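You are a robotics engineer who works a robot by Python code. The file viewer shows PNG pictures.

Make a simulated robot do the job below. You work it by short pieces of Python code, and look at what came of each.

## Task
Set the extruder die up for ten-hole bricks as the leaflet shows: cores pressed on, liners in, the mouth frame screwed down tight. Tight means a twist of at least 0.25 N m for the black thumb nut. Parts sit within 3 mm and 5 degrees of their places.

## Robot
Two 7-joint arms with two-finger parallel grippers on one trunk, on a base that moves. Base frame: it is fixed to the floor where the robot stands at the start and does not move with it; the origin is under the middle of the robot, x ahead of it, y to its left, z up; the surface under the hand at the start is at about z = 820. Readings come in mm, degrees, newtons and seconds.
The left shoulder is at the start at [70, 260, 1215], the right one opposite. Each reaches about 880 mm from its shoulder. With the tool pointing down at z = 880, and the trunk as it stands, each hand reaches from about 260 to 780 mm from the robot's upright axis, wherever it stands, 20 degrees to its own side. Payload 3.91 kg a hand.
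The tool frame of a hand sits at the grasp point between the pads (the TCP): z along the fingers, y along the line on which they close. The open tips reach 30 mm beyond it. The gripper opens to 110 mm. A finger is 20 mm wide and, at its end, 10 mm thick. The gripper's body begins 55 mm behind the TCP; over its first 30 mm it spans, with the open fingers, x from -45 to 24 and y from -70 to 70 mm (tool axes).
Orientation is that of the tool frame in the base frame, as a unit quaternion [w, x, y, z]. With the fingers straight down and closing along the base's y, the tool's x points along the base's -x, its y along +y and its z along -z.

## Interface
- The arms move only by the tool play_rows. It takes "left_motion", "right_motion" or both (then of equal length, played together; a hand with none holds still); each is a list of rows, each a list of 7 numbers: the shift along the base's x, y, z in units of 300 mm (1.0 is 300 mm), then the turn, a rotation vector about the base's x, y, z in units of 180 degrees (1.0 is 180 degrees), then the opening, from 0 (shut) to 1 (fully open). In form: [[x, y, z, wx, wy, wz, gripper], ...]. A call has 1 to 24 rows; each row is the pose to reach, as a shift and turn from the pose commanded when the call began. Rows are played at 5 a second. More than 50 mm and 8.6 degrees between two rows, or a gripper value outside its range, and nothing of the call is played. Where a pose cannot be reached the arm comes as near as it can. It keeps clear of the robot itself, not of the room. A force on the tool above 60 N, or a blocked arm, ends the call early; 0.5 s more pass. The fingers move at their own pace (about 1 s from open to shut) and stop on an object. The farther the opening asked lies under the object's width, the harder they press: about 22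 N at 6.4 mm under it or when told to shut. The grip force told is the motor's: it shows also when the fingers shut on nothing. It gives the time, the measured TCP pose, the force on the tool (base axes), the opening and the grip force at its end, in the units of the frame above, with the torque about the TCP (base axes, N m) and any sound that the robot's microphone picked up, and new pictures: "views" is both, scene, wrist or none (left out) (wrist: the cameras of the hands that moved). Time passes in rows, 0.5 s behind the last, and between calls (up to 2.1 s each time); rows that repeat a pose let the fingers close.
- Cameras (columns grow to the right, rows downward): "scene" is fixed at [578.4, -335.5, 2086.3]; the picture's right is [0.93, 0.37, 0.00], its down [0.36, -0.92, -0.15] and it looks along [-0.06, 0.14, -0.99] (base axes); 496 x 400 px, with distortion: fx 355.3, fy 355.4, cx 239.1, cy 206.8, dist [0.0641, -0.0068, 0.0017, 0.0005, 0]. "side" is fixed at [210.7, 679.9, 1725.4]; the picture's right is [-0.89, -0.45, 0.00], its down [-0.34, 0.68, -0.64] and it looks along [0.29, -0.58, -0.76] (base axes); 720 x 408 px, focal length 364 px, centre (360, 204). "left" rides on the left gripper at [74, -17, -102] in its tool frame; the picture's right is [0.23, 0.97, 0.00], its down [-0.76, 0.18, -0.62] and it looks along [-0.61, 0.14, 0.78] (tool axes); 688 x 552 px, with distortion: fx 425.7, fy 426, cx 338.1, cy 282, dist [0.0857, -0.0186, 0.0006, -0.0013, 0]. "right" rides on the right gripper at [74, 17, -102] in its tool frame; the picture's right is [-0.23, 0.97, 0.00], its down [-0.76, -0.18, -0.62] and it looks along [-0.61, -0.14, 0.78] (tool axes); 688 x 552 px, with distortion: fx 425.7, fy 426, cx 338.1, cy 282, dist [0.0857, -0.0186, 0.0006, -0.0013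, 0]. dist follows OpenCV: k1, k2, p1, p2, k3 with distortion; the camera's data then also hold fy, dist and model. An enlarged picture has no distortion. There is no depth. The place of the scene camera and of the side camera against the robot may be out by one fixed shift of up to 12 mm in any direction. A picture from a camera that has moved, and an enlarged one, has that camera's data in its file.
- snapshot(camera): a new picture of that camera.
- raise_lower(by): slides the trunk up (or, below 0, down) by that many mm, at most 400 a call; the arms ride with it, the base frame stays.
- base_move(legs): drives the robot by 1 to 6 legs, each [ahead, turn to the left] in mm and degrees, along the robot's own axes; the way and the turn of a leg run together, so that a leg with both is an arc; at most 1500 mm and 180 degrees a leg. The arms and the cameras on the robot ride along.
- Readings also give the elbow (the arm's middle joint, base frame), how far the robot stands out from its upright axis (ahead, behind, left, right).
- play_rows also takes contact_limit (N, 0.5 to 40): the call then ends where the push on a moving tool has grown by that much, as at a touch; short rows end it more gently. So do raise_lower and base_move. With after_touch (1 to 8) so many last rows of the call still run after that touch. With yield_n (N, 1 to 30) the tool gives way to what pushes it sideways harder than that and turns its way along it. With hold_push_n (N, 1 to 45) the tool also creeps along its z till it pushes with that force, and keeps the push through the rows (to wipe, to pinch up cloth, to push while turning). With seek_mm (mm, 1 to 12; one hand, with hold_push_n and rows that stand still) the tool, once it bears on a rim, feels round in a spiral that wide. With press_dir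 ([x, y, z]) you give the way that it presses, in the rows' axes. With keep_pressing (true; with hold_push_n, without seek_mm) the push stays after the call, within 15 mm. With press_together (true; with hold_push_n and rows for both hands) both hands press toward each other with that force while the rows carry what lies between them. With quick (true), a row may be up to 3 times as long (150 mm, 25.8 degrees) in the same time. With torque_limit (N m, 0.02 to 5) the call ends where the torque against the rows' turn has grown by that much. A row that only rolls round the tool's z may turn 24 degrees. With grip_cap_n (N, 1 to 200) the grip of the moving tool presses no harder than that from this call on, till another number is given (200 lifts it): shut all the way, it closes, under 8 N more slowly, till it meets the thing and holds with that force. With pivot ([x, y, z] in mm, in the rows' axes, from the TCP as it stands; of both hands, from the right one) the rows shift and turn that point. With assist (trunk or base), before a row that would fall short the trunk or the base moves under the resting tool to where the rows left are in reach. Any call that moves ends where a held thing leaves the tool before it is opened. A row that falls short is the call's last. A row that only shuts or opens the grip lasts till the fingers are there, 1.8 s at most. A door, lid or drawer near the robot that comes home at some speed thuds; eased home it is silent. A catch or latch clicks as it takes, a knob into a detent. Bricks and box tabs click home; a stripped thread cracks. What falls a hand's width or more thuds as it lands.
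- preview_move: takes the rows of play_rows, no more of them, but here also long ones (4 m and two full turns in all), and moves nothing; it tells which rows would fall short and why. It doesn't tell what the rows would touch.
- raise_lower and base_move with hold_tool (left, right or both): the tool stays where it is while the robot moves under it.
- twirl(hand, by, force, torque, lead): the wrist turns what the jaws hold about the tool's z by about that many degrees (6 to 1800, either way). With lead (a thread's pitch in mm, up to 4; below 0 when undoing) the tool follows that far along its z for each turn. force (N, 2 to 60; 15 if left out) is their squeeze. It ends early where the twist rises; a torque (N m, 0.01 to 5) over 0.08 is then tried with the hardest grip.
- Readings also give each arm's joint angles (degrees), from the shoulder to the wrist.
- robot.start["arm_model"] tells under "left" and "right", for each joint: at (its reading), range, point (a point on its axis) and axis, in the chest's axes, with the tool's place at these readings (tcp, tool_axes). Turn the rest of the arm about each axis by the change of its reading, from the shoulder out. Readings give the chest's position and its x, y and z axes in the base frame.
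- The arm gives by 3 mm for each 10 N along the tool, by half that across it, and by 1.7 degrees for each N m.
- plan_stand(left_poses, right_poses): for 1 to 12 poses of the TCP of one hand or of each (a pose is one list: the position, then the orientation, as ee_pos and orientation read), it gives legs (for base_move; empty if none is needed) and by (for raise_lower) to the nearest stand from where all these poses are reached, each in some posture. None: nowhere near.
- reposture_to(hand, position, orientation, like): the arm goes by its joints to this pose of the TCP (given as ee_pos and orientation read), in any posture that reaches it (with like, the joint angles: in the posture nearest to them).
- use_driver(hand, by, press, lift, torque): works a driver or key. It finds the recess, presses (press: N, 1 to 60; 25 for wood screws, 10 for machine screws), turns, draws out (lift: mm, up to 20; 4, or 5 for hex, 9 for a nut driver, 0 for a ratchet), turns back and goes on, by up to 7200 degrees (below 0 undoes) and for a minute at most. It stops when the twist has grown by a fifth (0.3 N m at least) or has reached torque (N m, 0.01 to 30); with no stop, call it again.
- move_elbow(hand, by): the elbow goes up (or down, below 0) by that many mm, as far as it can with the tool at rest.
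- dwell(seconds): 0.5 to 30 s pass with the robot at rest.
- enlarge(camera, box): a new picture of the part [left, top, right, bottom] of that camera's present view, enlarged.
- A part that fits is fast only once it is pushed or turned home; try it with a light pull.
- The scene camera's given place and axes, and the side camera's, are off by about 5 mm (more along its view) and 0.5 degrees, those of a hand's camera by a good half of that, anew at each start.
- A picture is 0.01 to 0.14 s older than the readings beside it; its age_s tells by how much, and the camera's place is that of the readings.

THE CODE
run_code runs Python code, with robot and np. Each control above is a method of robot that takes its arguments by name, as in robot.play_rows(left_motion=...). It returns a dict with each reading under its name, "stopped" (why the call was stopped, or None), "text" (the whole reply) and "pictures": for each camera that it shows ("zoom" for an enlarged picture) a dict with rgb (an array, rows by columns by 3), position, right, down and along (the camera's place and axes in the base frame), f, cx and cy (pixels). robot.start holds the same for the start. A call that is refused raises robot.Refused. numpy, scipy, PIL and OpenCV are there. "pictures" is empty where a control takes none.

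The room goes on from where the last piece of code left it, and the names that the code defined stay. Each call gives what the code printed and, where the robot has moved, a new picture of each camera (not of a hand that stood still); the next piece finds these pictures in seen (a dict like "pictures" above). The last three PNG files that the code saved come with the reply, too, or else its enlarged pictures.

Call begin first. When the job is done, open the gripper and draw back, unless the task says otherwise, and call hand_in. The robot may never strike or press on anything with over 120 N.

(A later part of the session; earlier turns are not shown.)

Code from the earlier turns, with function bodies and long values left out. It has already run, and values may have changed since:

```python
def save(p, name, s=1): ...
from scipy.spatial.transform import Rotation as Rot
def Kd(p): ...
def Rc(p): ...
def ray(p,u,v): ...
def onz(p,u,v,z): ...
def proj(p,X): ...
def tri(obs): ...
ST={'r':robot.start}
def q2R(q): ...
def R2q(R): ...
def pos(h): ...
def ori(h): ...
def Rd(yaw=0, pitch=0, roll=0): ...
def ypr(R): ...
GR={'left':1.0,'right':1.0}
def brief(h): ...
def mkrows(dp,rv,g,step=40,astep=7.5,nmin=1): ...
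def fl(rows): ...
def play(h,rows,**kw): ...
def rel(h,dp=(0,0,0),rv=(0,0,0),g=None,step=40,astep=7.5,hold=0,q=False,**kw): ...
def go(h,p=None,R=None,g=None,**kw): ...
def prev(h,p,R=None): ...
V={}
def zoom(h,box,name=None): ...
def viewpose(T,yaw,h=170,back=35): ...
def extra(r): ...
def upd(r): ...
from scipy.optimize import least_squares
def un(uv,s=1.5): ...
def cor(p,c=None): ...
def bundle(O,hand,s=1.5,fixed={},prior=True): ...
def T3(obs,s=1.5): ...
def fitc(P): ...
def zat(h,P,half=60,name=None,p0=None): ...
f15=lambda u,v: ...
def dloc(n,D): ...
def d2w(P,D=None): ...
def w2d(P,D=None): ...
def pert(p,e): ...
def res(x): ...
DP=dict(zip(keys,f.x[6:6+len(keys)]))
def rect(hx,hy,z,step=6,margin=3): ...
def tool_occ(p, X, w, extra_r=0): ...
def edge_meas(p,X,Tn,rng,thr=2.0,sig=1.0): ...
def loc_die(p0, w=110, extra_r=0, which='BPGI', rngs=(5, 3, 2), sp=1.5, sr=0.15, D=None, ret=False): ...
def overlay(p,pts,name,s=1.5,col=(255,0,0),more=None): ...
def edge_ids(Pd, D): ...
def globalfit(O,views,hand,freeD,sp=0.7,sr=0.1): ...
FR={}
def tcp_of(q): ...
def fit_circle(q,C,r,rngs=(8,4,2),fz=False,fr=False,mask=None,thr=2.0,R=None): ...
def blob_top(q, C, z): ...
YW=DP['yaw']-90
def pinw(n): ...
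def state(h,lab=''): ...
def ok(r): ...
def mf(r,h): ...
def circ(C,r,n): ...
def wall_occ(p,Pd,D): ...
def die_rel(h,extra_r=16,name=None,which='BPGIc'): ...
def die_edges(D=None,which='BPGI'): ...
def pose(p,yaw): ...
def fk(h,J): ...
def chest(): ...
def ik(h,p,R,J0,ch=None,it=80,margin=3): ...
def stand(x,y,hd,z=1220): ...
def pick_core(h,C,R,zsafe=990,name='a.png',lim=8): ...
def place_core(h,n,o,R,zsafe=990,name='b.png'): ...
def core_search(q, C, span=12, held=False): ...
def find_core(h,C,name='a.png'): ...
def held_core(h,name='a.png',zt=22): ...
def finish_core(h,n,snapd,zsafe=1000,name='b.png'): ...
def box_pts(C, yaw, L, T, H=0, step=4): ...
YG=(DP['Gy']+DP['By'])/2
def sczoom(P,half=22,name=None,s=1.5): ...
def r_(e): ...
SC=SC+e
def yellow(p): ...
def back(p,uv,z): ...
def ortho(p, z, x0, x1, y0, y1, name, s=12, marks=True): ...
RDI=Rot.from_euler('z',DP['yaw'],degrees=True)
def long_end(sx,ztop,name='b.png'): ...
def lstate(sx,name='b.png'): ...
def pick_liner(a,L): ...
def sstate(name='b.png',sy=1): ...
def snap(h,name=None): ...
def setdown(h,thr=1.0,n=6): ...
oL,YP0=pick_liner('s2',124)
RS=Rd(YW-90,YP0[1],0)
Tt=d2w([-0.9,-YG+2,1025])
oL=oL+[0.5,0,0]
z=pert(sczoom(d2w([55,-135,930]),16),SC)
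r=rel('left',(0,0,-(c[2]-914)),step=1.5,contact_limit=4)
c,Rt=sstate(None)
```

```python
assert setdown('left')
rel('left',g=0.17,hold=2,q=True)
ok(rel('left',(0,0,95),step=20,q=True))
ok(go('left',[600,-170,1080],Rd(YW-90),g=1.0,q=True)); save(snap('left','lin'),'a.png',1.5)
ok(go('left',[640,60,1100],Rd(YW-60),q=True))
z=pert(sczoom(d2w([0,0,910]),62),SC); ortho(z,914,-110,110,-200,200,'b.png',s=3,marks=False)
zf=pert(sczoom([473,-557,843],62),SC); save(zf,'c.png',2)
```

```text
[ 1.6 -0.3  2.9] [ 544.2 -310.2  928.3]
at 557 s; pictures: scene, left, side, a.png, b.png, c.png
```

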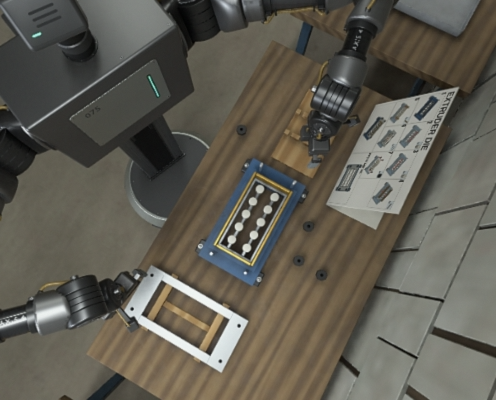

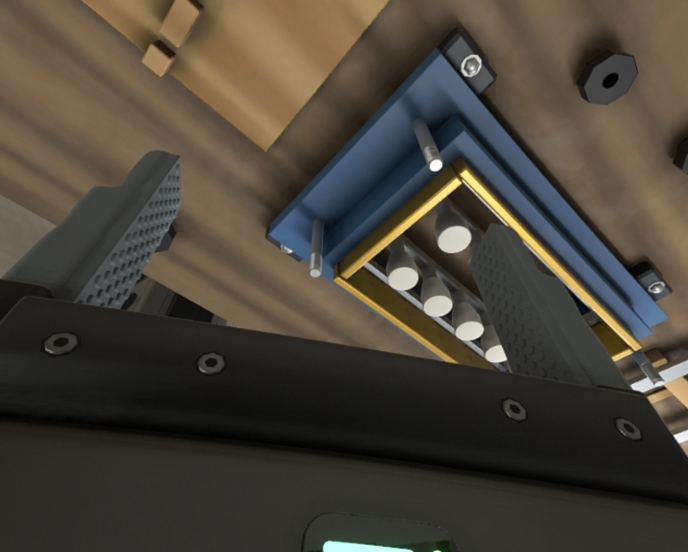

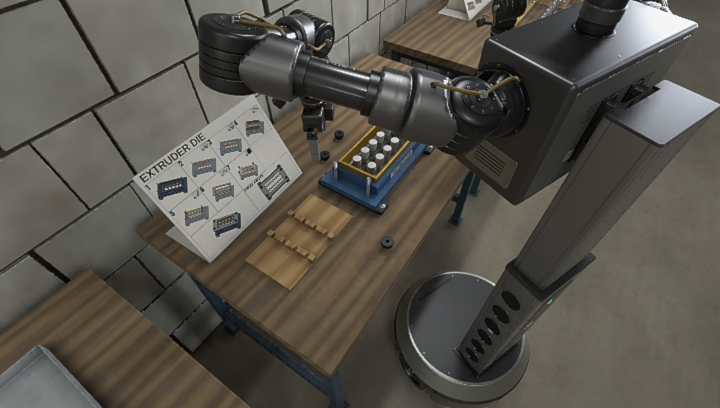

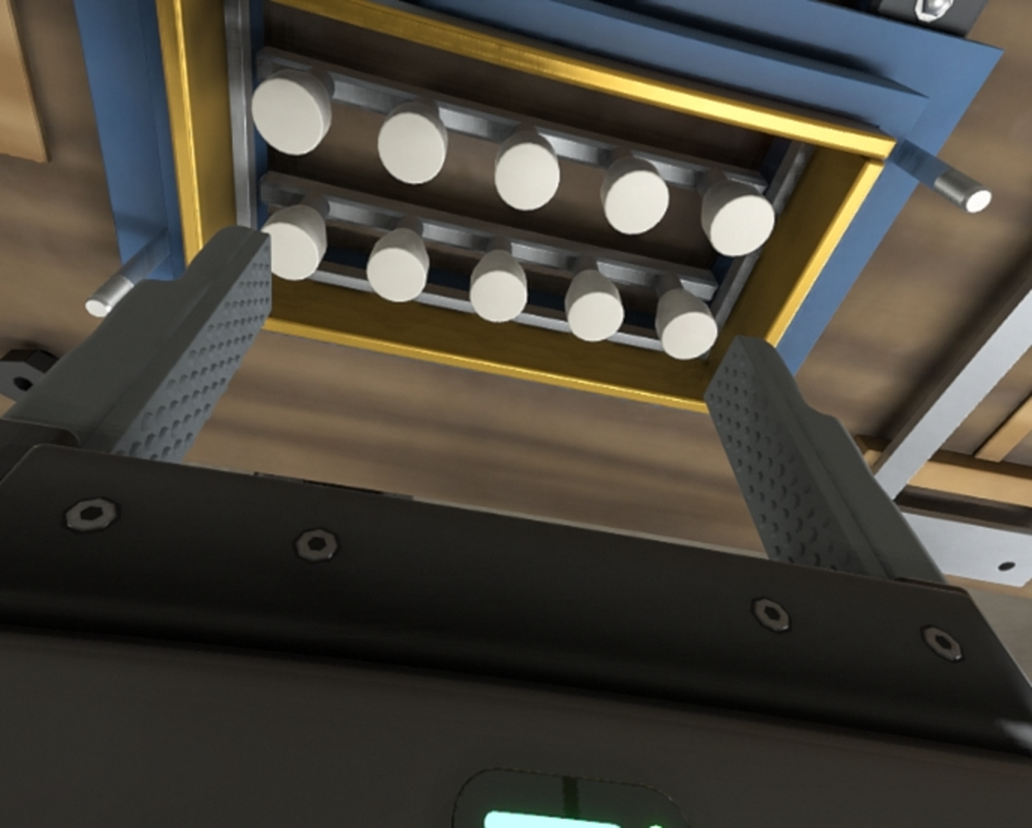

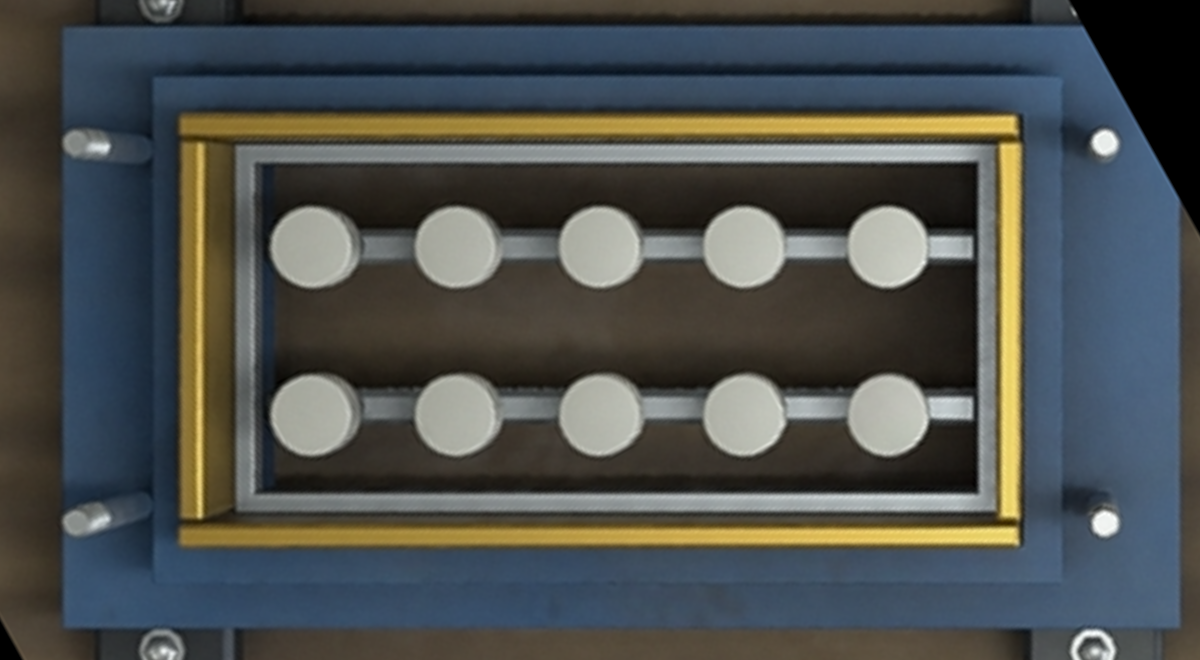

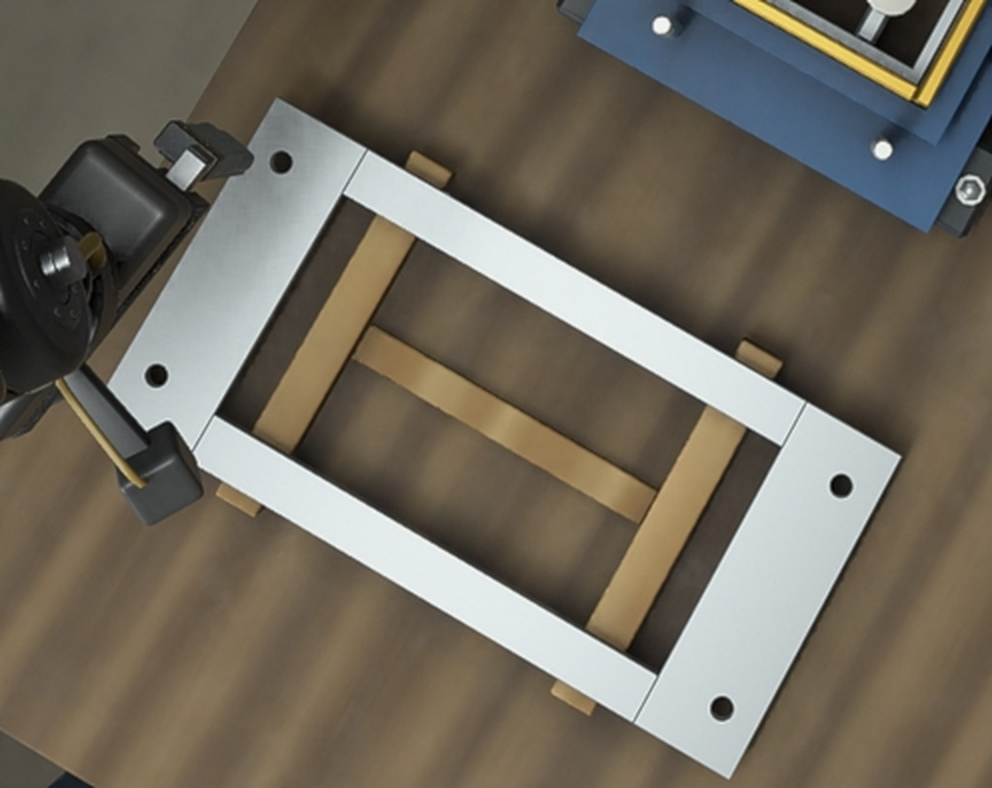

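```python
H=[onz(zf,*un(uv,2),843.6) for uv in [(281,161.5),(156.5,375),(841.5,486),(721.5,708)]]
print(np.array(H)); print([FR[k] for k in('hnl','hnr','hfl')])
print('spacing',np.linalg.norm(H[0]-H[1]),np.linalg.norm(H[2]-H[3]),np.linalg.norm(H[0]-H[2]),np.linalg.norm(H[1]-H[3]))
FC=np.mean(H,0); d=(H[2]+H[3]-H[0]-H[1]); print(FC,np.degrees(np.arctan2(d[1],d[0])))
p=cor(V['zf1'])
print('hole',fitc([onz(p,*un(uv,1.2),843.6) for uv in [(369,80),(408,40),(468,110),(430,151),(385,127),(453,68)]]))
for th in (5,6,7,8): print(th,fitc([onz(p,*un(uv,1.2),843.6-th) for uv in [(392,72),(397,52),(405,110),(428,131),(450,136)]]))
print('end corner',[w2d(onz(zf,*un(uv,2),843.6))-w2d(FC) for uv in [(901,457),(729,778),(782,446),(658,674)]])
b=(160,-127,-55,1320)
def toW(b,p): return Rot.from_euler('z',b[2],degrees=True).apply(p)+[b[0],b[1],0]
def toR(b,p): return Rot.from_euler('z',-b[2],degrees=True).apply(np.array(p)-[b[0],b[1],0])
c0=toR(b,FC); print(c0)
for c,a,z in [(c0,47.6,868),(c0,47.6,1010),((c0+[405,4,0])/2,69,1010),([405,4,0],90,1010),([405,4,0],90,940)]:
    u=np.array([np.cos(np.radians(a)),np.sin(np.radians(a)),0]); out=[]
    for h,s_ in(('left',1),('right',-1)):
        P=np.array(c)+s_*159*u; P[2]=z
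        J,e,m=ik(h,P,Rd(a-270),[90,20,-120,90,-60,0,-40*s_],ch=stand(0,0,0,b[3])); out.append((np.round(J).astype(int),round(e,1),round(m)))
    print(a,z,out)
```

```text
[[ 311.4 -474.5  843.6]
 [ 295.3 -598.6  843.6]
 [ 647.2 -518.3  843.6]
 [ 630.6 -642.1  843.6]]
[array([ 312.7, -472.9,  842.8]), array([ 297. , -596.7,  843.4]), array([ 649.1, -517.2,  843.7])]
spacing 125.06604079127716 124.88655024012478 338.5909847234107 338.1573708815607
[ 471.1 -558.4  843.6] -7.417817642871544
hole (array([ 648.8, -516.5]), np.float64(6.211179923127267), np.float64(0.06885423819078529))
5 (array([ 648.4, -517.8]), np.float64(5.791600472552595), np.float64(0.03881150539163514))
6 (array([ 648.6, -517.4]), np.float64(5.806369154391866), np.float64(0.038910475375773856))
7 (array([ 648.8, -517.1]), np.float64(5.821137836252572), np.float64(0.0390094454031642))
8 (array([ 649. , -516.8]), np.float64(5.835906518139541), np.float64(0.0391084154393333))
end corner [array([189.3,  90.1,   0. ]), array([188.9, -89.9,   0. ]), array([132.8,  64.9,   0. ]), array([132.5, -63.9,   0. ])]
[531.8   7.4 843.6]
47.6 868 [(array([  79,   -3, -123,   35,  -61,   19,  -85]), np.float64(0.0), 20), (array([  83,   11, -122,  103,  -59,  -14,   42]), np.float64(0.0), 25)]
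47.6 1010 [(array([  98,    3, -125,   60,  -63,   24,  -72]), np.float64(0.0), 21), (array([ 104,   12, -121,  118,  -59,    0,   55]), np.float64(0.0), 25)]
69 1010 [(array([ 103,   16, -123,   98,  -60,    8,  -30]), np.float64(0.0), 24), (array([ 105,   16, -122,  123,  -59,   -3,   33]), np.float64(0.0), 21)]
90 1010 [(array([ 105,   20, -123,  126,  -60,   -4,   11]), np.float64(0.0), 18), (array([ 105,   18, -122,  126,  -60,   -4,   12]), np.float64(0.0), 18)]
90 940 [(array([  93,   20, -123,  119,  -60,  -12,    6]), np.float64(0.0), 24), (array([  94,   18, -123,  119,  -60,  -12,    7]), np.float64(0.0), 24)]
at 557 s; pictures: none, as the robot has not moved
```

```python
print('crossbars',[w2d(onz(zf,*un(uv,2),835.6))-w2d(FC) for uv in [(375,217),(253,432),(745,431),(627,650)]])
r=upd(robot.base_move(legs=[[0,-25.2],[120,0]])); print(r['robot x, y, heading'],r['stopped'],r['chest position']); brief('left'); brief('right')
FC=np.array([472,-557.6,843.6]); UF=RDI.apply([1,0,0]); RP=Rd(YW-180)
GL=FC+160.8*UF; GRr=FC-160.8*UF
ok(go('right',[GRr[0],GRr[1],1000],RP,g=0.6))
ok(go('left',[660,-420,1050],Rd(-225),g=0.6))
ok(go('left',[GL[0],GL[1],1000],RP))
```

```text
crossbars [array([-112.3,   60.8,   -8. ]), array([-111.5,  -64.6,   -8. ]), array([112.6,  60.9,  -8. ]), array([113.1, -63.5,  -8. ])]
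[158.0, -132.8, -55.1] None [158.6, -132.9, 1345.1]
left t 559.7 p [ 697.1 -283.5 1102.9] ypr [176.7   0.5   0.1] F [ 1.1 -1.2 -0.7] T [0.03, 0.02, -0.01] w 109.8 gf 0.1 J [ 114   52 -121  123  -72    6   30] stop None
right t 559.7 p [ 164.4 -664.6 1083.2] ypr [138.9   0.1  -0.2] F [-0.2  1.1  0.4] T [0.01, -0.01, 0.0] w 109.9 gf 0.1 J [ 109   45 -117  123  -71    4  -28] stop None
right t 561.8 p [ 310.6 -534.3 1000.8] ypr [82.7 -0.2 -0. ] F [ 0.4 -0.9 -1. ] T [0.02, 0.0, 0.02] w 65.7 gf 0.0 J [  93   14 -112  116  -70   -6   53] stop None
left t 563.5 p [ 658.6 -421.4 1047.8] ypr [134.8   0.5   0.1] F [-0.3  0.4  0. ] T [0.05, 0.0, 0.02] w 65.5 gf 0.1 J [ 104   30 -121  101  -65    8  -10] stop None
left t 566.4 p [ 630.6 -578.2 1002.3] ypr [82.9 -0.5 -0. ] F [ 0.2  0.8 -0.6] T [-0.02, -0.02, -0.01] w 65.5 gf 0.0 J [  94    3 -128   59  -58   22  -71] stop None
at 566 s; pictures: scene, right, left, side
```

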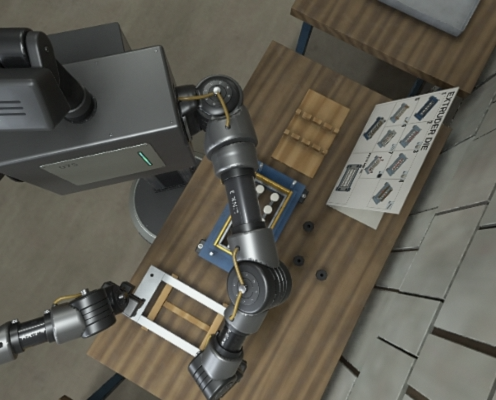

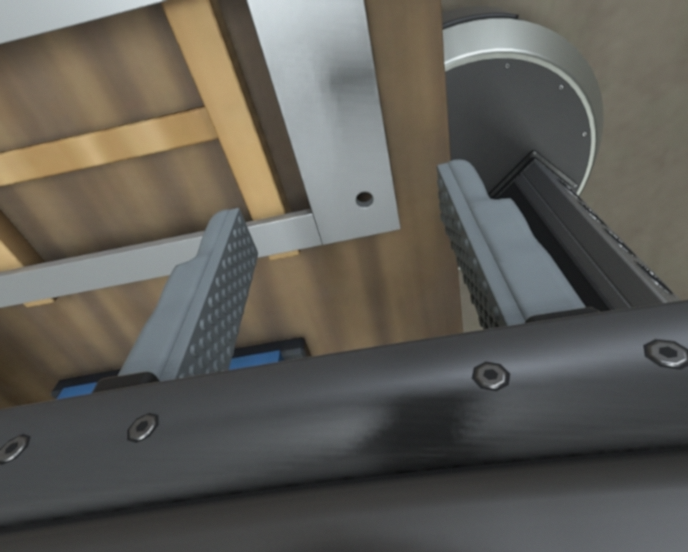

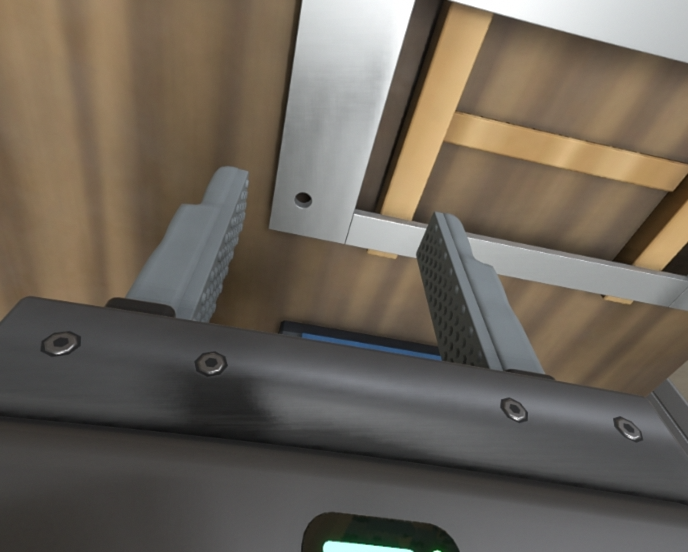

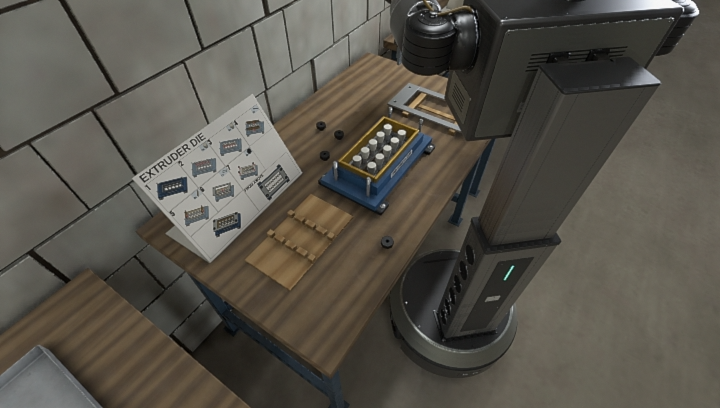

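```python
FM=dict(ox=90.1,oy=189.0,ix=64.3,iy=132.5,hx=62.4,hy=169.2,hr=6.1)
def frame_edges():
    L=[rect(FM['ox'],FM['oy'],0,4,2),rect(FM['ix'],FM['iy'],0,4,2)]
    for sx in(-1,1):
        for sy in(-1,1): L.append(circ([sx*FM['hx'],sy*FM['hy'],0],FM['hr'],20))
    return np.vstack([l[0] for l in L]),np.vstack([l[1] for l in L])
def fit_frame(q,C,R,w,rngs=(7,4,2),free=(0,1,5),name=None,prior=(5,5,1,0.5,0.5,1)):
    P,T_=frame_edges(); x=np.zeros(6); free=list(free); prior=np.array(prior,float)
    def pose_(x): return C+x[:3],Rot.from_rotvec(np.radians(x[3:]))*R
    vis=~tool_occ(q,C+R.apply(P),w) if 'tR' in q else np.ones(len(P),bool); P=P[vis];T_=T_[vis]
    for rng in rngs:
        c,r=pose_(x); m,n,okk=edge_meas(q,c+r.apply(P),r.apply(T_),rng)
        def r_(y):
            z=x.copy(); z[free]=y; c,r=pose_(z); return np.r_[((proj(q,c+r.apply(P[okk]))-m[okk])*n[okk]).sum(1)/0.6,y/prior[free]]
        f=least_squares(r_,x[free],loss='cauchy'); x[free]=f.x
    c,r=pose_(x)
    if name: overlay(q,c+r.apply(P[okk]),name,1.5)
    return c,r,(int((np.abs(f.fun)<1.5).sum()),int(okk.sum()))
def both(dpl,rvl,dpr,rvr,n,hold=0,gl=None,gr=None,**kw):
    if gl is not None: GR['left']=gl
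    if gr is not None: GR['right']=gr
    mk=lambda dp,rv,g:[[*(np.array(dp,float)*(i/n)/300),*(np.array(rv,float)*(i/n)/np.pi),g] for i in list(range(1,n+1))+[n]*hold]
    r=upd(robot.play_rows(left_motion=fl(mk(dpl,rvl,GR['left'])),right_motion=fl(mk(dpr,rvr,GR['right'])),**kw)); brief('left'); brief('right'); return r
Z3=np.zeros(3)
r=upd(robot.raise_lower(by=-40,hold_tool='both')); print(r['chest position'])
ok(go('right',[GRr[0],GRr[1],900],RP,step=25,q=True)); ok(go('left',[GL[0],GL[1],900],RP,step=25,q=True))
RF=Rot.from_euler('z',DP['yaw']-90,degrees=True)
D_={}
for h,sy,nm in(('left',1,'a.png'),('right',-1,'b.png')):
    q=cor(snap(h)); c,r_,inl=fit_frame(q,FC,RF,66,name=nm,free=(0,1,2,5)); t=tcp_of(q)
    D_[h]=c+r_.apply([0,sy*160.75,0])-t; print(h,c,r_.as_euler('ZYX',degrees=True),inl,'grip point - tcp',D_[h],'tcp',t,pos(h),ypr(ori(h)))
```

```text
[157.0, -130.1, 1314.0]
left [ 472.4 -555.9  846. ] [-97.5   0.    0. ] (108, 117) grip point - tcp [  1.8   1.7 -53.9] tcp [ 630.  -578.5  900. ] [ 630.4 -579.   899.8] [82.5  0.2 -0.2]
right [ 473.9 -558.6  846. ] [-97.4   0.    0. ] (110, 112) grip point - tcp [  4.   0. -54.] tcp [ 310.6 -537.8  900. ] [ 311.3 -537.7  899.2] [82.6  0.2 -0.1]
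at 571 s; pictures: scene, right, left, side, a.png, b.png
```

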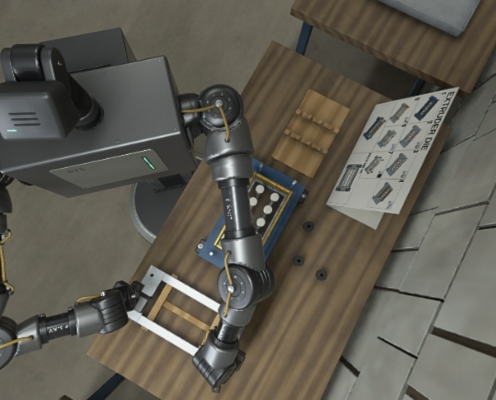

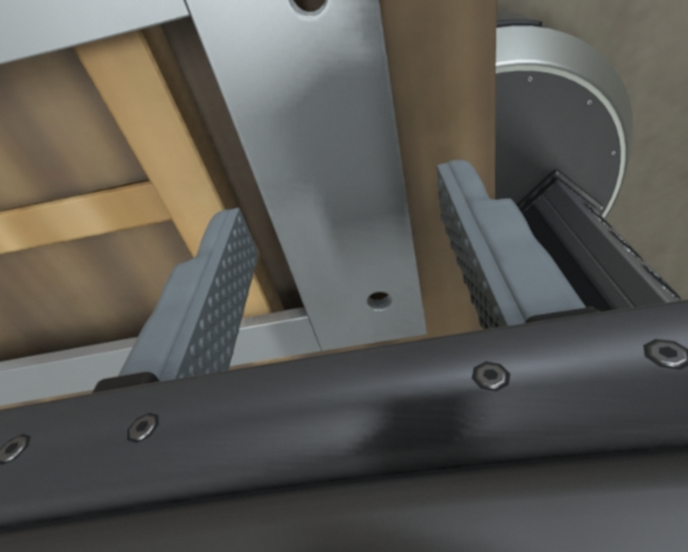

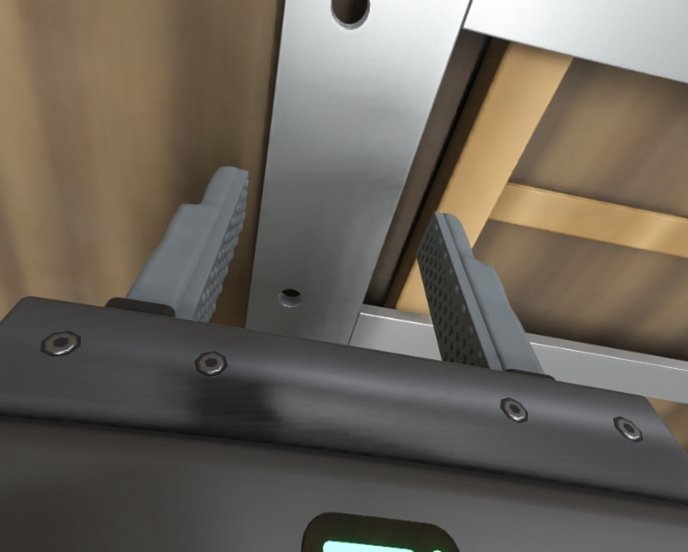

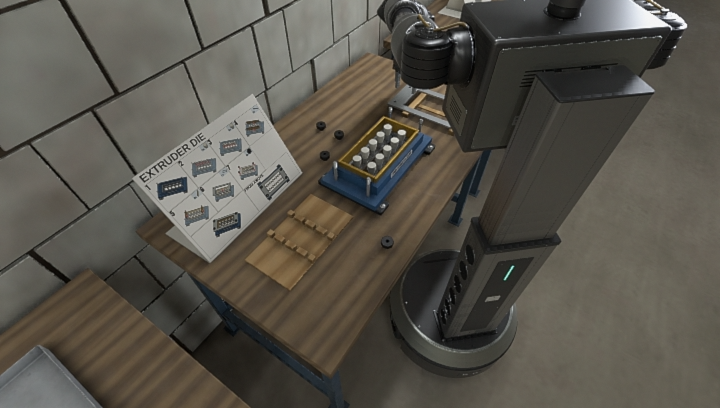

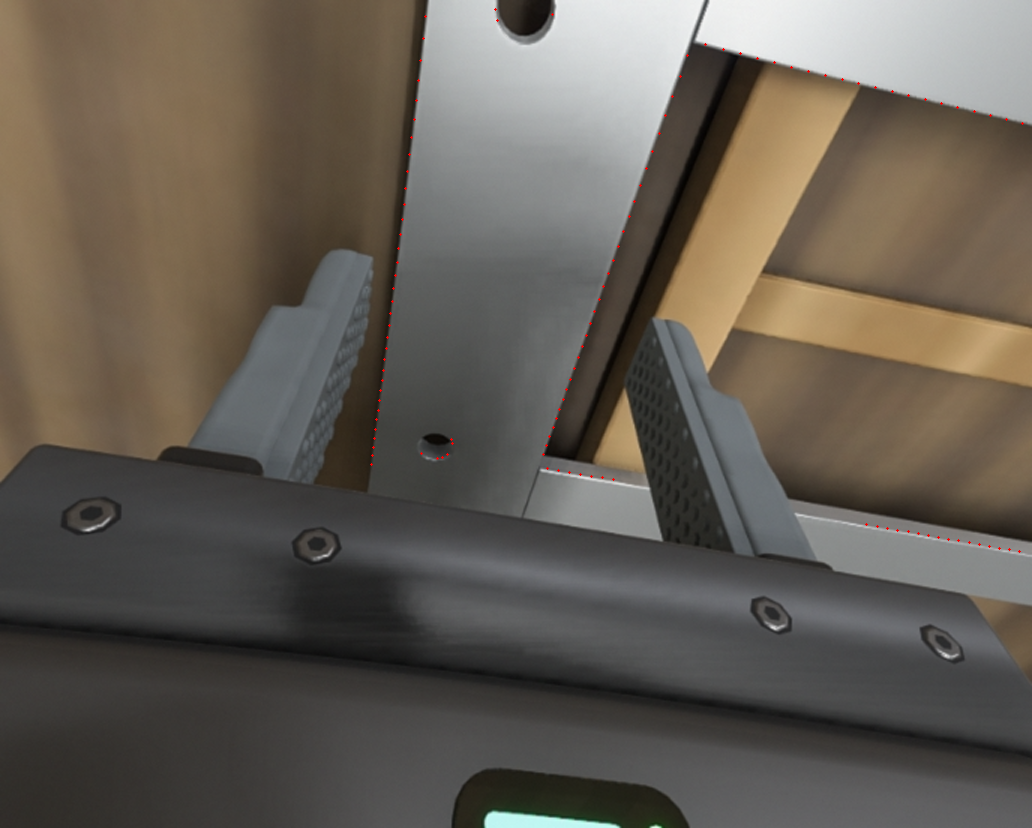

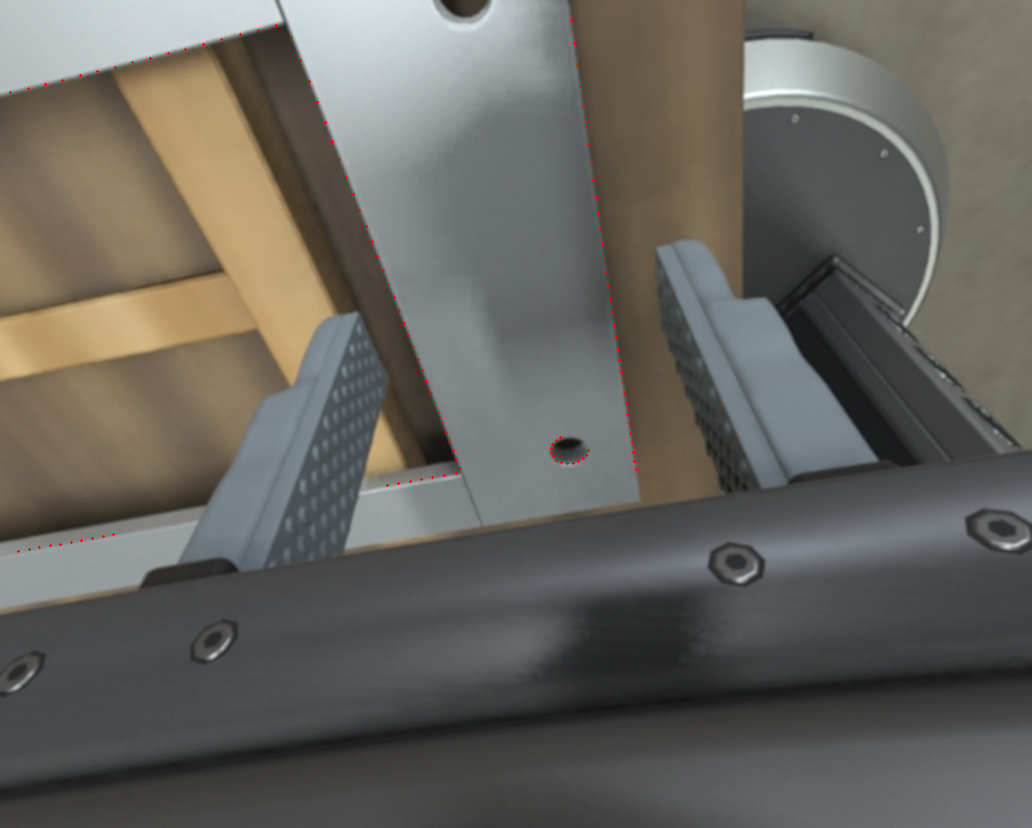

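```python
FC=np.array([473,-557.2,845.8])
for h in('left','right'):
    ok(rel(h,D_[h]+[0,0,38],step=8,q=True))
for h,sy in(('left',1),('right',-1)):
    q=cor(snap(h)); c,r_,inl=fit_frame(q,FC,RF,66,free=(0,1,2,5)); t=tcp_of(q)
    D_[h]=c+r_.apply([0,sy*160.75,0])-t; print(h,c,inl,D_[h],pos(h))
    ok(rel(h,D_[h]*[.8,.8,1]+[0,0,19.8],step=4,contact_limit=4,q=True))
for h,sy in(('left',1),('right',-1)):
    q=cor(snap(h)); c,r_,inl=fit_frame(q,FC,RF,66,free=(0,1,2,5)); t=tcp_of(q)
    D_[h]=c+r_.apply([0,sy*160.75,0])-t; print(h,c,inl,RDI.inv().apply(D_[h]),pos(h),ypr(ori(h)))
save(zoom('side',[375,75,475,135]),'a.png',1.3)
```

```text
left [ 472.3 -555.3  845.4] (83, 86) [  0.2  -0.3 -38.4] [ 631.8 -576.9  883.5]
right [ 473.9 -559.1  845.8] (93, 96) [ -0.9   0.1 -37.5] [ 316.1 -538.2  884.9]
left [ 472.3 -557.   846.7] (77, 78) [ -1.5  -0.2 -18.3] [ 632.9 -576.4  865. ] [82.5  0.2 -0.2]
right [ 473.1 -559.   845.6] (72, 68) [  0.1   0.5 -19.2] [ 315.1 -537.5  865.6] [82.6  0.2 -0.1]
at 577 s; pictures: scene, right, left, side, a.png
```

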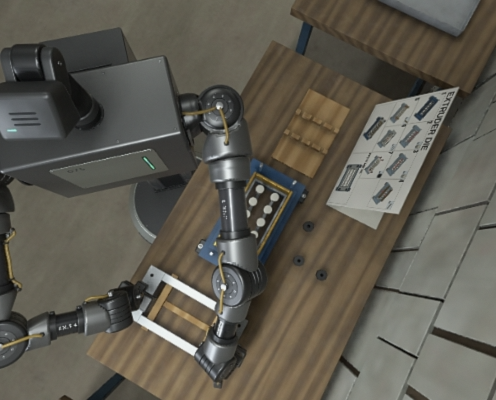

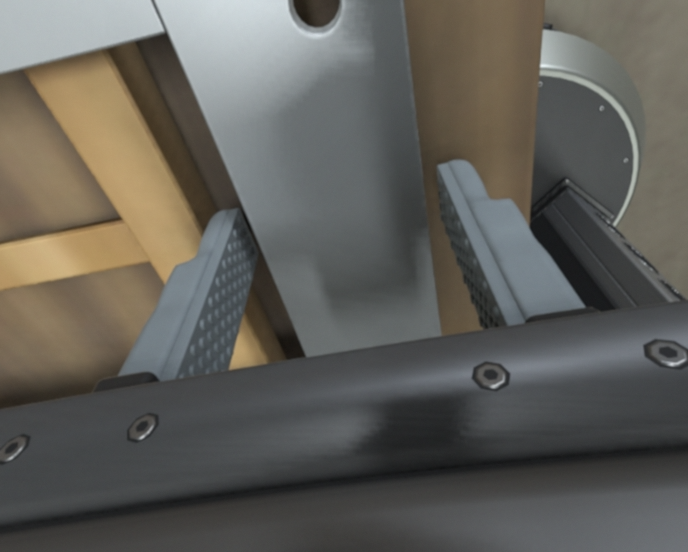

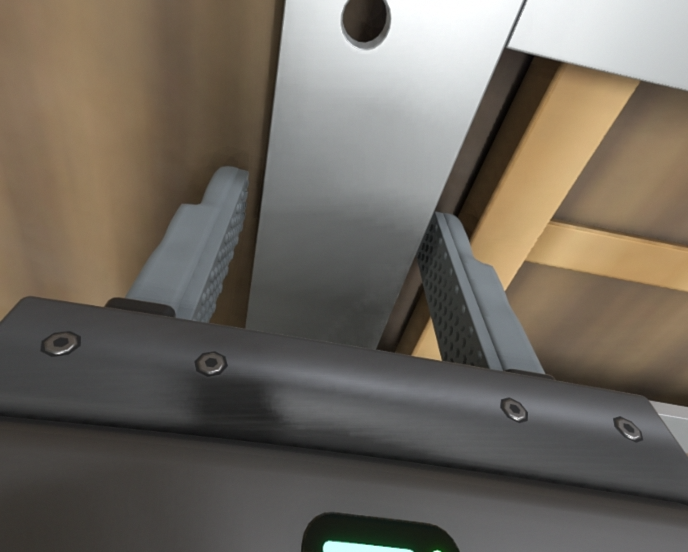

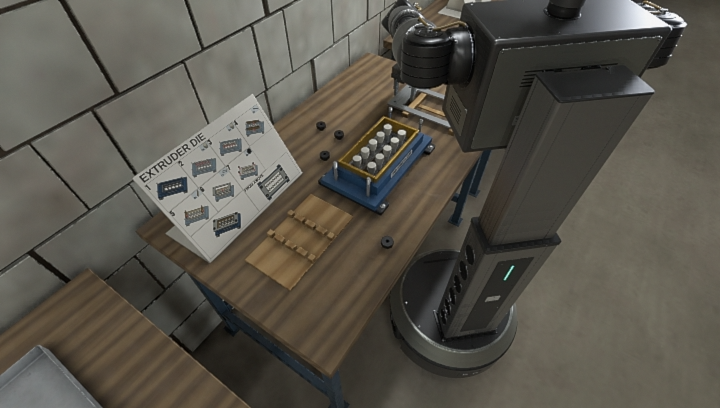

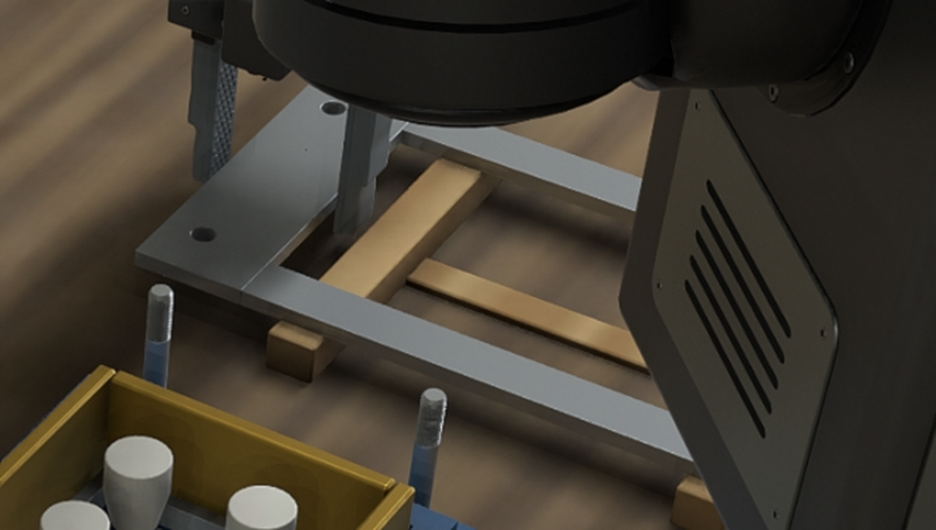

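```python
ok(rel('left',RDI.apply([-1.0,0,0.6]),q=True))
r=both(Z3,Z3,Z3,Z3,1,hold=4,gl=0.0,gr=0.0); print(mf(r,'left'),mf(r,'right'))
r=both([0,0,10],Z3,[0,0,10],Z3,5,hold=3); print(mf(r,'left'),mf(r,'right'))
def frame_in_hand(h,C,R,name=None,free=(0,1,2,3,4,5)):
    q=cor(snap(h)); t=tcp_of(q); c,r_,inl=fit_frame(q,C,R,57,free=free,name=name,prior=(5,5,2,0.3,0.3,1),rngs=(7,4,2))
    sy=1 if h=='left' else -1
    g=q['tR'].inv().apply(c+r_.apply([0,sy*160.75,0])-t); print(h,'grip point in tool',g,'frame',c,r_.as_euler('ZYX',degrees=True),inl); return g,q['tR'].inv()*r_
for h in('left','right'): frame_in_hand(h,FC+[0,0,pos(h)[2]-865.5],RF)
```

```text
left t 578.7 p [ 631.9 -577.3  865.2] ypr [82.5  0.2 -0.2] F [-0.7  0.9  0.2] T [-0.03, -0.19, 0.04] w 55.8 gf 22.3 J [  81   -3 -131   40  -55   22  -79] stop None
right t 578.7 p [ 315.1 -537.2  865.6] ypr [82.5  0.2 -0.1] F [0.3 1.1 0.1] T [0.04, 0.24, -0.06] w 55.9 gf 21.6 J [  80   12 -117  102  -63  -15   41] stop None
[-0.1  0.3  0.6] [0.2 0.1 0. ]
left t 580.4 p [ 631.9 -577.4  872.8] ypr [82.5  0.2 -0.1] F [ 1.3 -1.  -2.6] T [-0.03, -0.02, 0.1] w 55.8 gf 21.6 J [  82   -2 -130   42  -56   22  -79] stop None
right t 580.4 p [ 315.7 -537.6  873.3] ypr [82.6  0.2  0. ] F [-2.6  1.  -3.2] T [0.05, 0.06, 0.02] w 55.9 gf 22.1 J [  81   12 -116  103  -64  -15   42] stop None
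[ 1.7 -0.5 -3.5] [-1.6  0.7 -3.7]
left grip point in tool [ 0.4  0.4 19.3] frame [ 472.8 -557.6  853. ] [-97.4   0.3   0.1] (51, 49)
right grip point in tool [-0.8  0.3 19.2] frame [ 472.1 -559.2  853.2] [-97.5   0.1  -0. ] (50, 46)
at 580 s; pictures: scene, right, left, side
```

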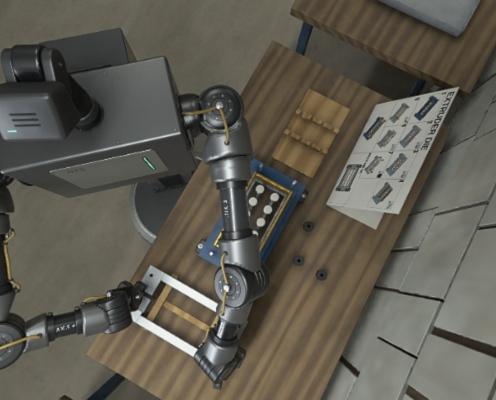

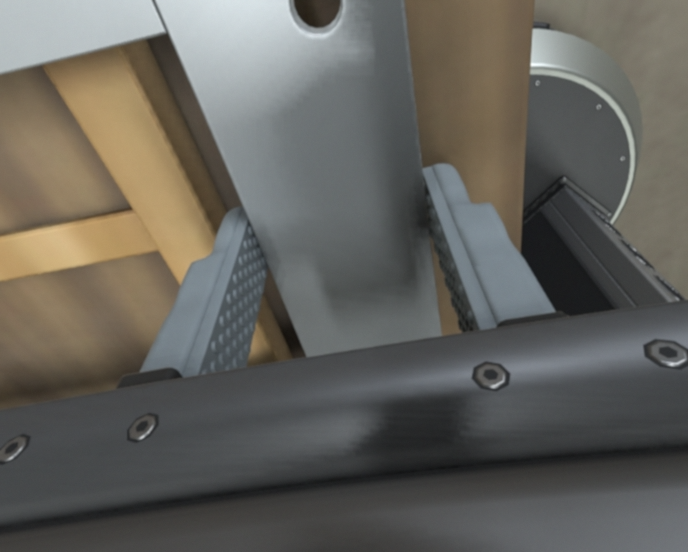

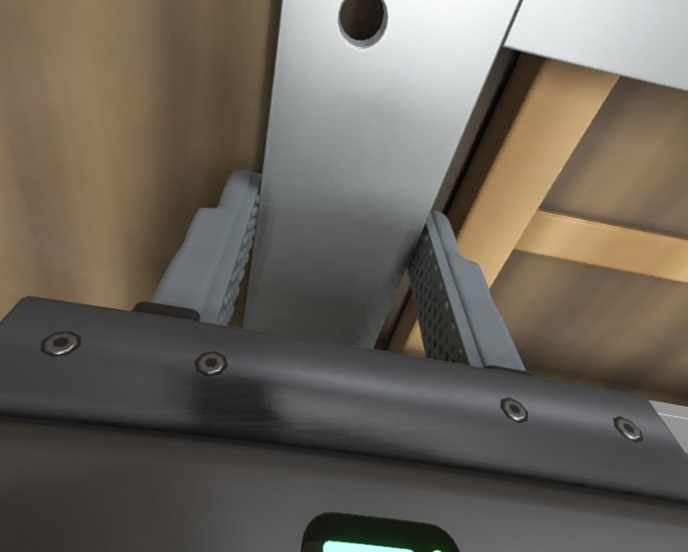

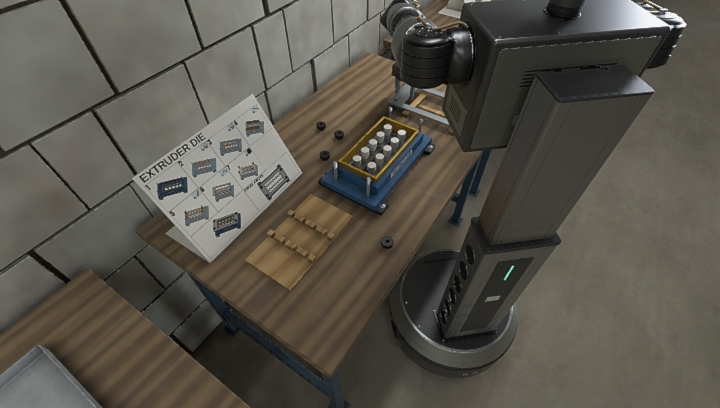

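```python
def rigid(d,th=0,n=10,hold=0,rvx=None,**kw):
    pl,pr=pos('left'),pos('right'); c=(pl+pr)/2; d=np.array(d,float); rv=np.array([0,0,np.radians(th)]) if rvx is None else np.array(rvx,float)
    rows={}
    for h,p in(('left',pl),('right',pr)):
        rows[h]=[]
        for i in list(range(1,n+1))+[n]*hold:
            s=i/n; dp=d*s+Rot.from_rotvec(rv*s).apply(p-c)-(p-c); rows[h].append([*(dp/300),*(rv*s/np.pi),GR[h]])
    if kw.pop('preview',False):
        print(robot.preview_move(left_motion=fl(rows['left']),right_motion=fl(rows['right']))['text']); return
    r=upd(robot.play_rows(left_motion=fl(rows['left']),right_motion=fl(rows['right']),**kw)); brief('left'); brief('right')
    if hold: print('  mean',mf(r,'left'),mf(r,'right'),'span',round(np.linalg.norm(pos('left')-pos('right')),1))
    return r
ok(rigid([0,0,132],0,14,3))
bx,by,bh=ST['r']['robot x, y, heading']; b=(bx,by,bh)
bf=(bx,by,DP['yaw']); cr=toR(bf,[DP['x0'],DP['y0'],0]); print(cr)
ct=toW(b,cr); c=(pos('left')+pos('right'))/2; d=np.r_[(ct-c)[:2],0]; th=90-(DP['yaw']-bh); print(d,th)
rigid(d,th,20,preview=True)
```

```text
left t 583.9 p [ 633.5 -577.5 1006.5] ypr [82.7  0.2  0.4] F [-2.7  0.3 -2.6] T [-0.07, -0.11, 0.11] w 55.8 gf 21.7 J [  97    4 -122   59  -65   22  -75] stop None
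right t 583.9 p [ 314.7 -537.4 1007.3] ypr [82.6  0.4  0.3] F [ 3.4 -0.1 -4. ] T [0.05, 0.24, 0.05] w 55.9 gf 21.4 J [  98   14 -112  117  -68   -1   54] stop None
  mean [-2.5  0.1 -2.8] [ 2.5  0.2 -3.5] span 321.3
[406.2  10.3   0. ]
[-75.4  97.5   0. ] 42.32742004816764
every row is in reach
at 584 s; pictures: scene, right, left, side
```

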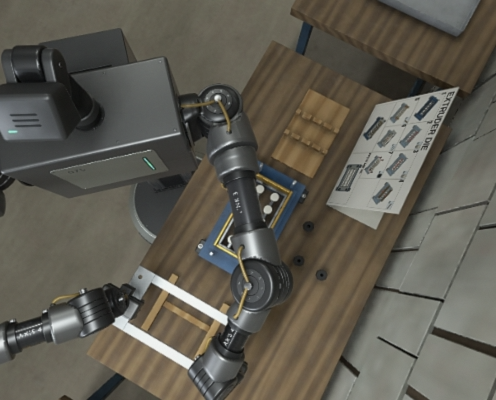

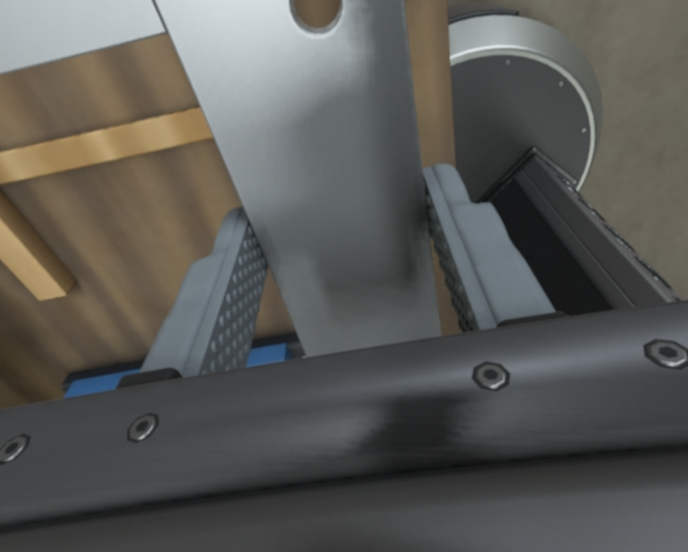

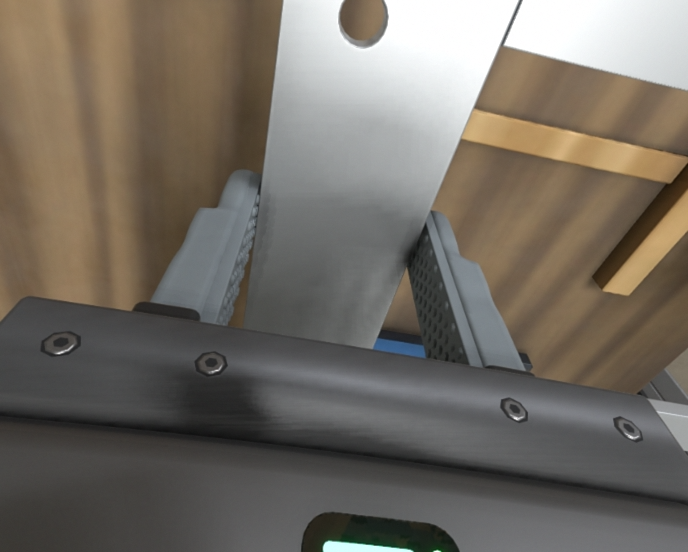

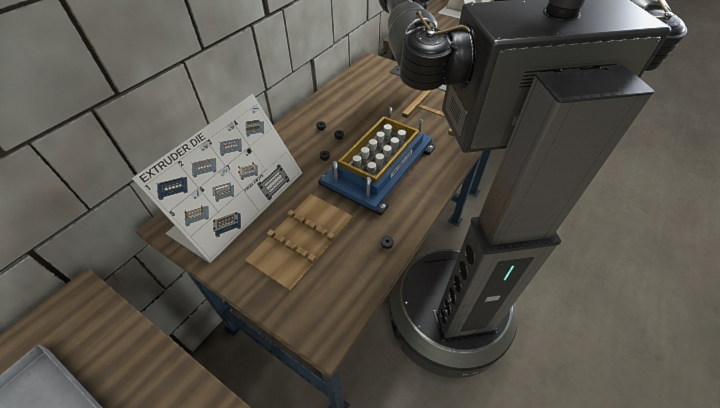

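```python
r=rigid(d/2,th/2,18,3); ok(r)
if max(np.abs(mf(r,'left')[:2]).max(),np.abs(mf(r,'right')[:2]).max())<8:
    r=rigid(d/2,th/2,18,3); ok(r)
```

```text
left t 588.2 p [ 590.4 -469.9 1007.9] ypr [103.8   0.3   0.1] F [ 3.8  0.6 -4.8] T [0.03, -0.14, -0.01] w 55.8 gf 21.9 J [  97   20 -113   96  -69    5  -35] stop None
right t 588.2 p [ 281.5 -547.  1006.6] ypr [103.8   0.3  -0. ] F [-3.8 -0.8 -2.3] T [0.06, -0.26, 0.14] w 55.9 gf 22.0 J [  98   18 -114  122  -68   -4   32] stop None
  mean [ 2.8  0.8 -4.5] [-3.5 -0.5 -2.6] span 318.4
left t 592.7 p [ 529.  -368.4 1008.8] ypr [124.7   0.    0.2] F [-0.6 -1.4 -4.1] T [0.0, -0.05, 0.17] w 55.8 gf 22.3 J [  98   24 -114  125  -68   -6    8] stop None
right t 592.7 p [ 267.6 -552.7 1007.2] ypr [124.7   0.4  -0. ] F [-0.1  1.1 -3. ] T [-0.02, 0.03, 0.15] w 55.9 gf 21.5 J [  99   20 -116  123  -66   -4   11] stop None
  mean [-0.3 -1.5 -3.4] [ 0.4  1.5 -3.7] span 319.8
at 593 s; pictures: scene, right, left, side
```

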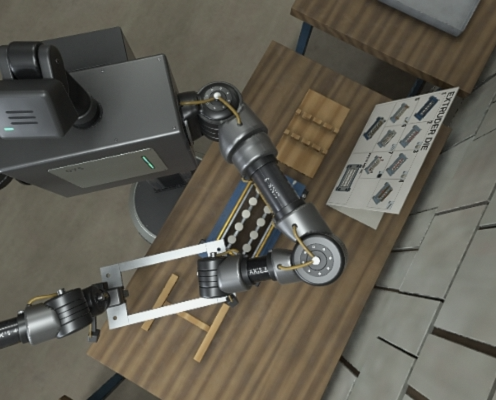

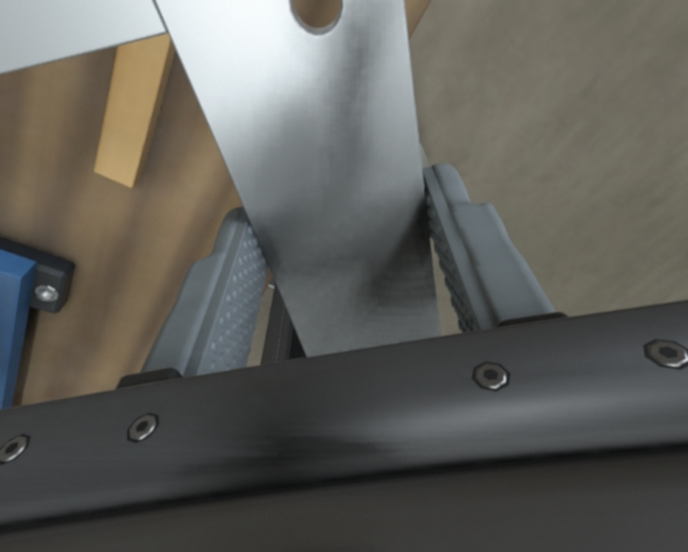

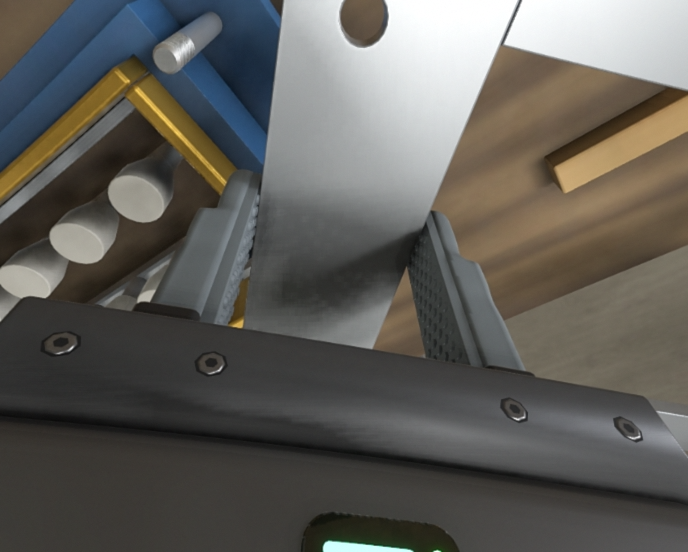

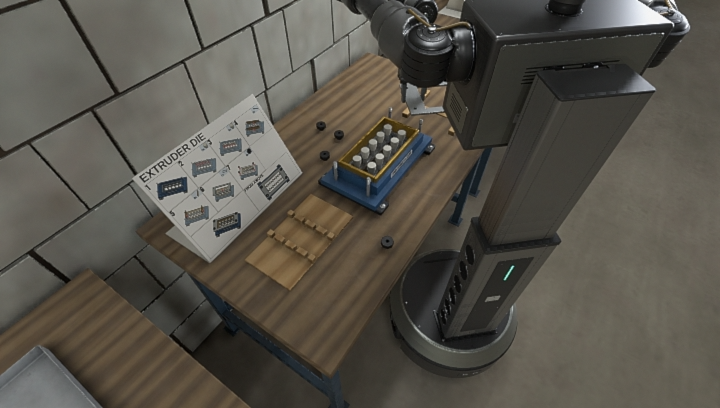

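```python
r=upd(robot.base_move(legs=[[0,DP['yaw']-bh]],contact_limit=12)); print(r['robot x, y, heading'],r['stopped']); brief('left'); brief('right')
print(w2d(pos('left')),w2d(pos('right')))
```

```text
[156.3, -128.2, -7.4] None
left t 599.7 p [ 586.2  -15.1 1007.4] ypr [172.2   0.4  -0.1] F [ 0.5  0.8 -3.4] T [-0.4, 0.03, -0.1] w 55.8 gf 22.4 J [  98   23 -114  124  -68   -5    8] stop None
right t 599.7 p [ 543.4 -332.7 1007.4] ypr [172.1   0.5  -0.1] F [-0.4 -0.6 -4.1] T [0.38, -0.07, 0.21] w 55.9 gf 21.9 J [  99   20 -116  123  -66   -4   10] stop None
[   3.3  161.7 1007.4] [   1.9 -158.8 1007.4]
at 600 s; pictures: scene, right, left, side
```

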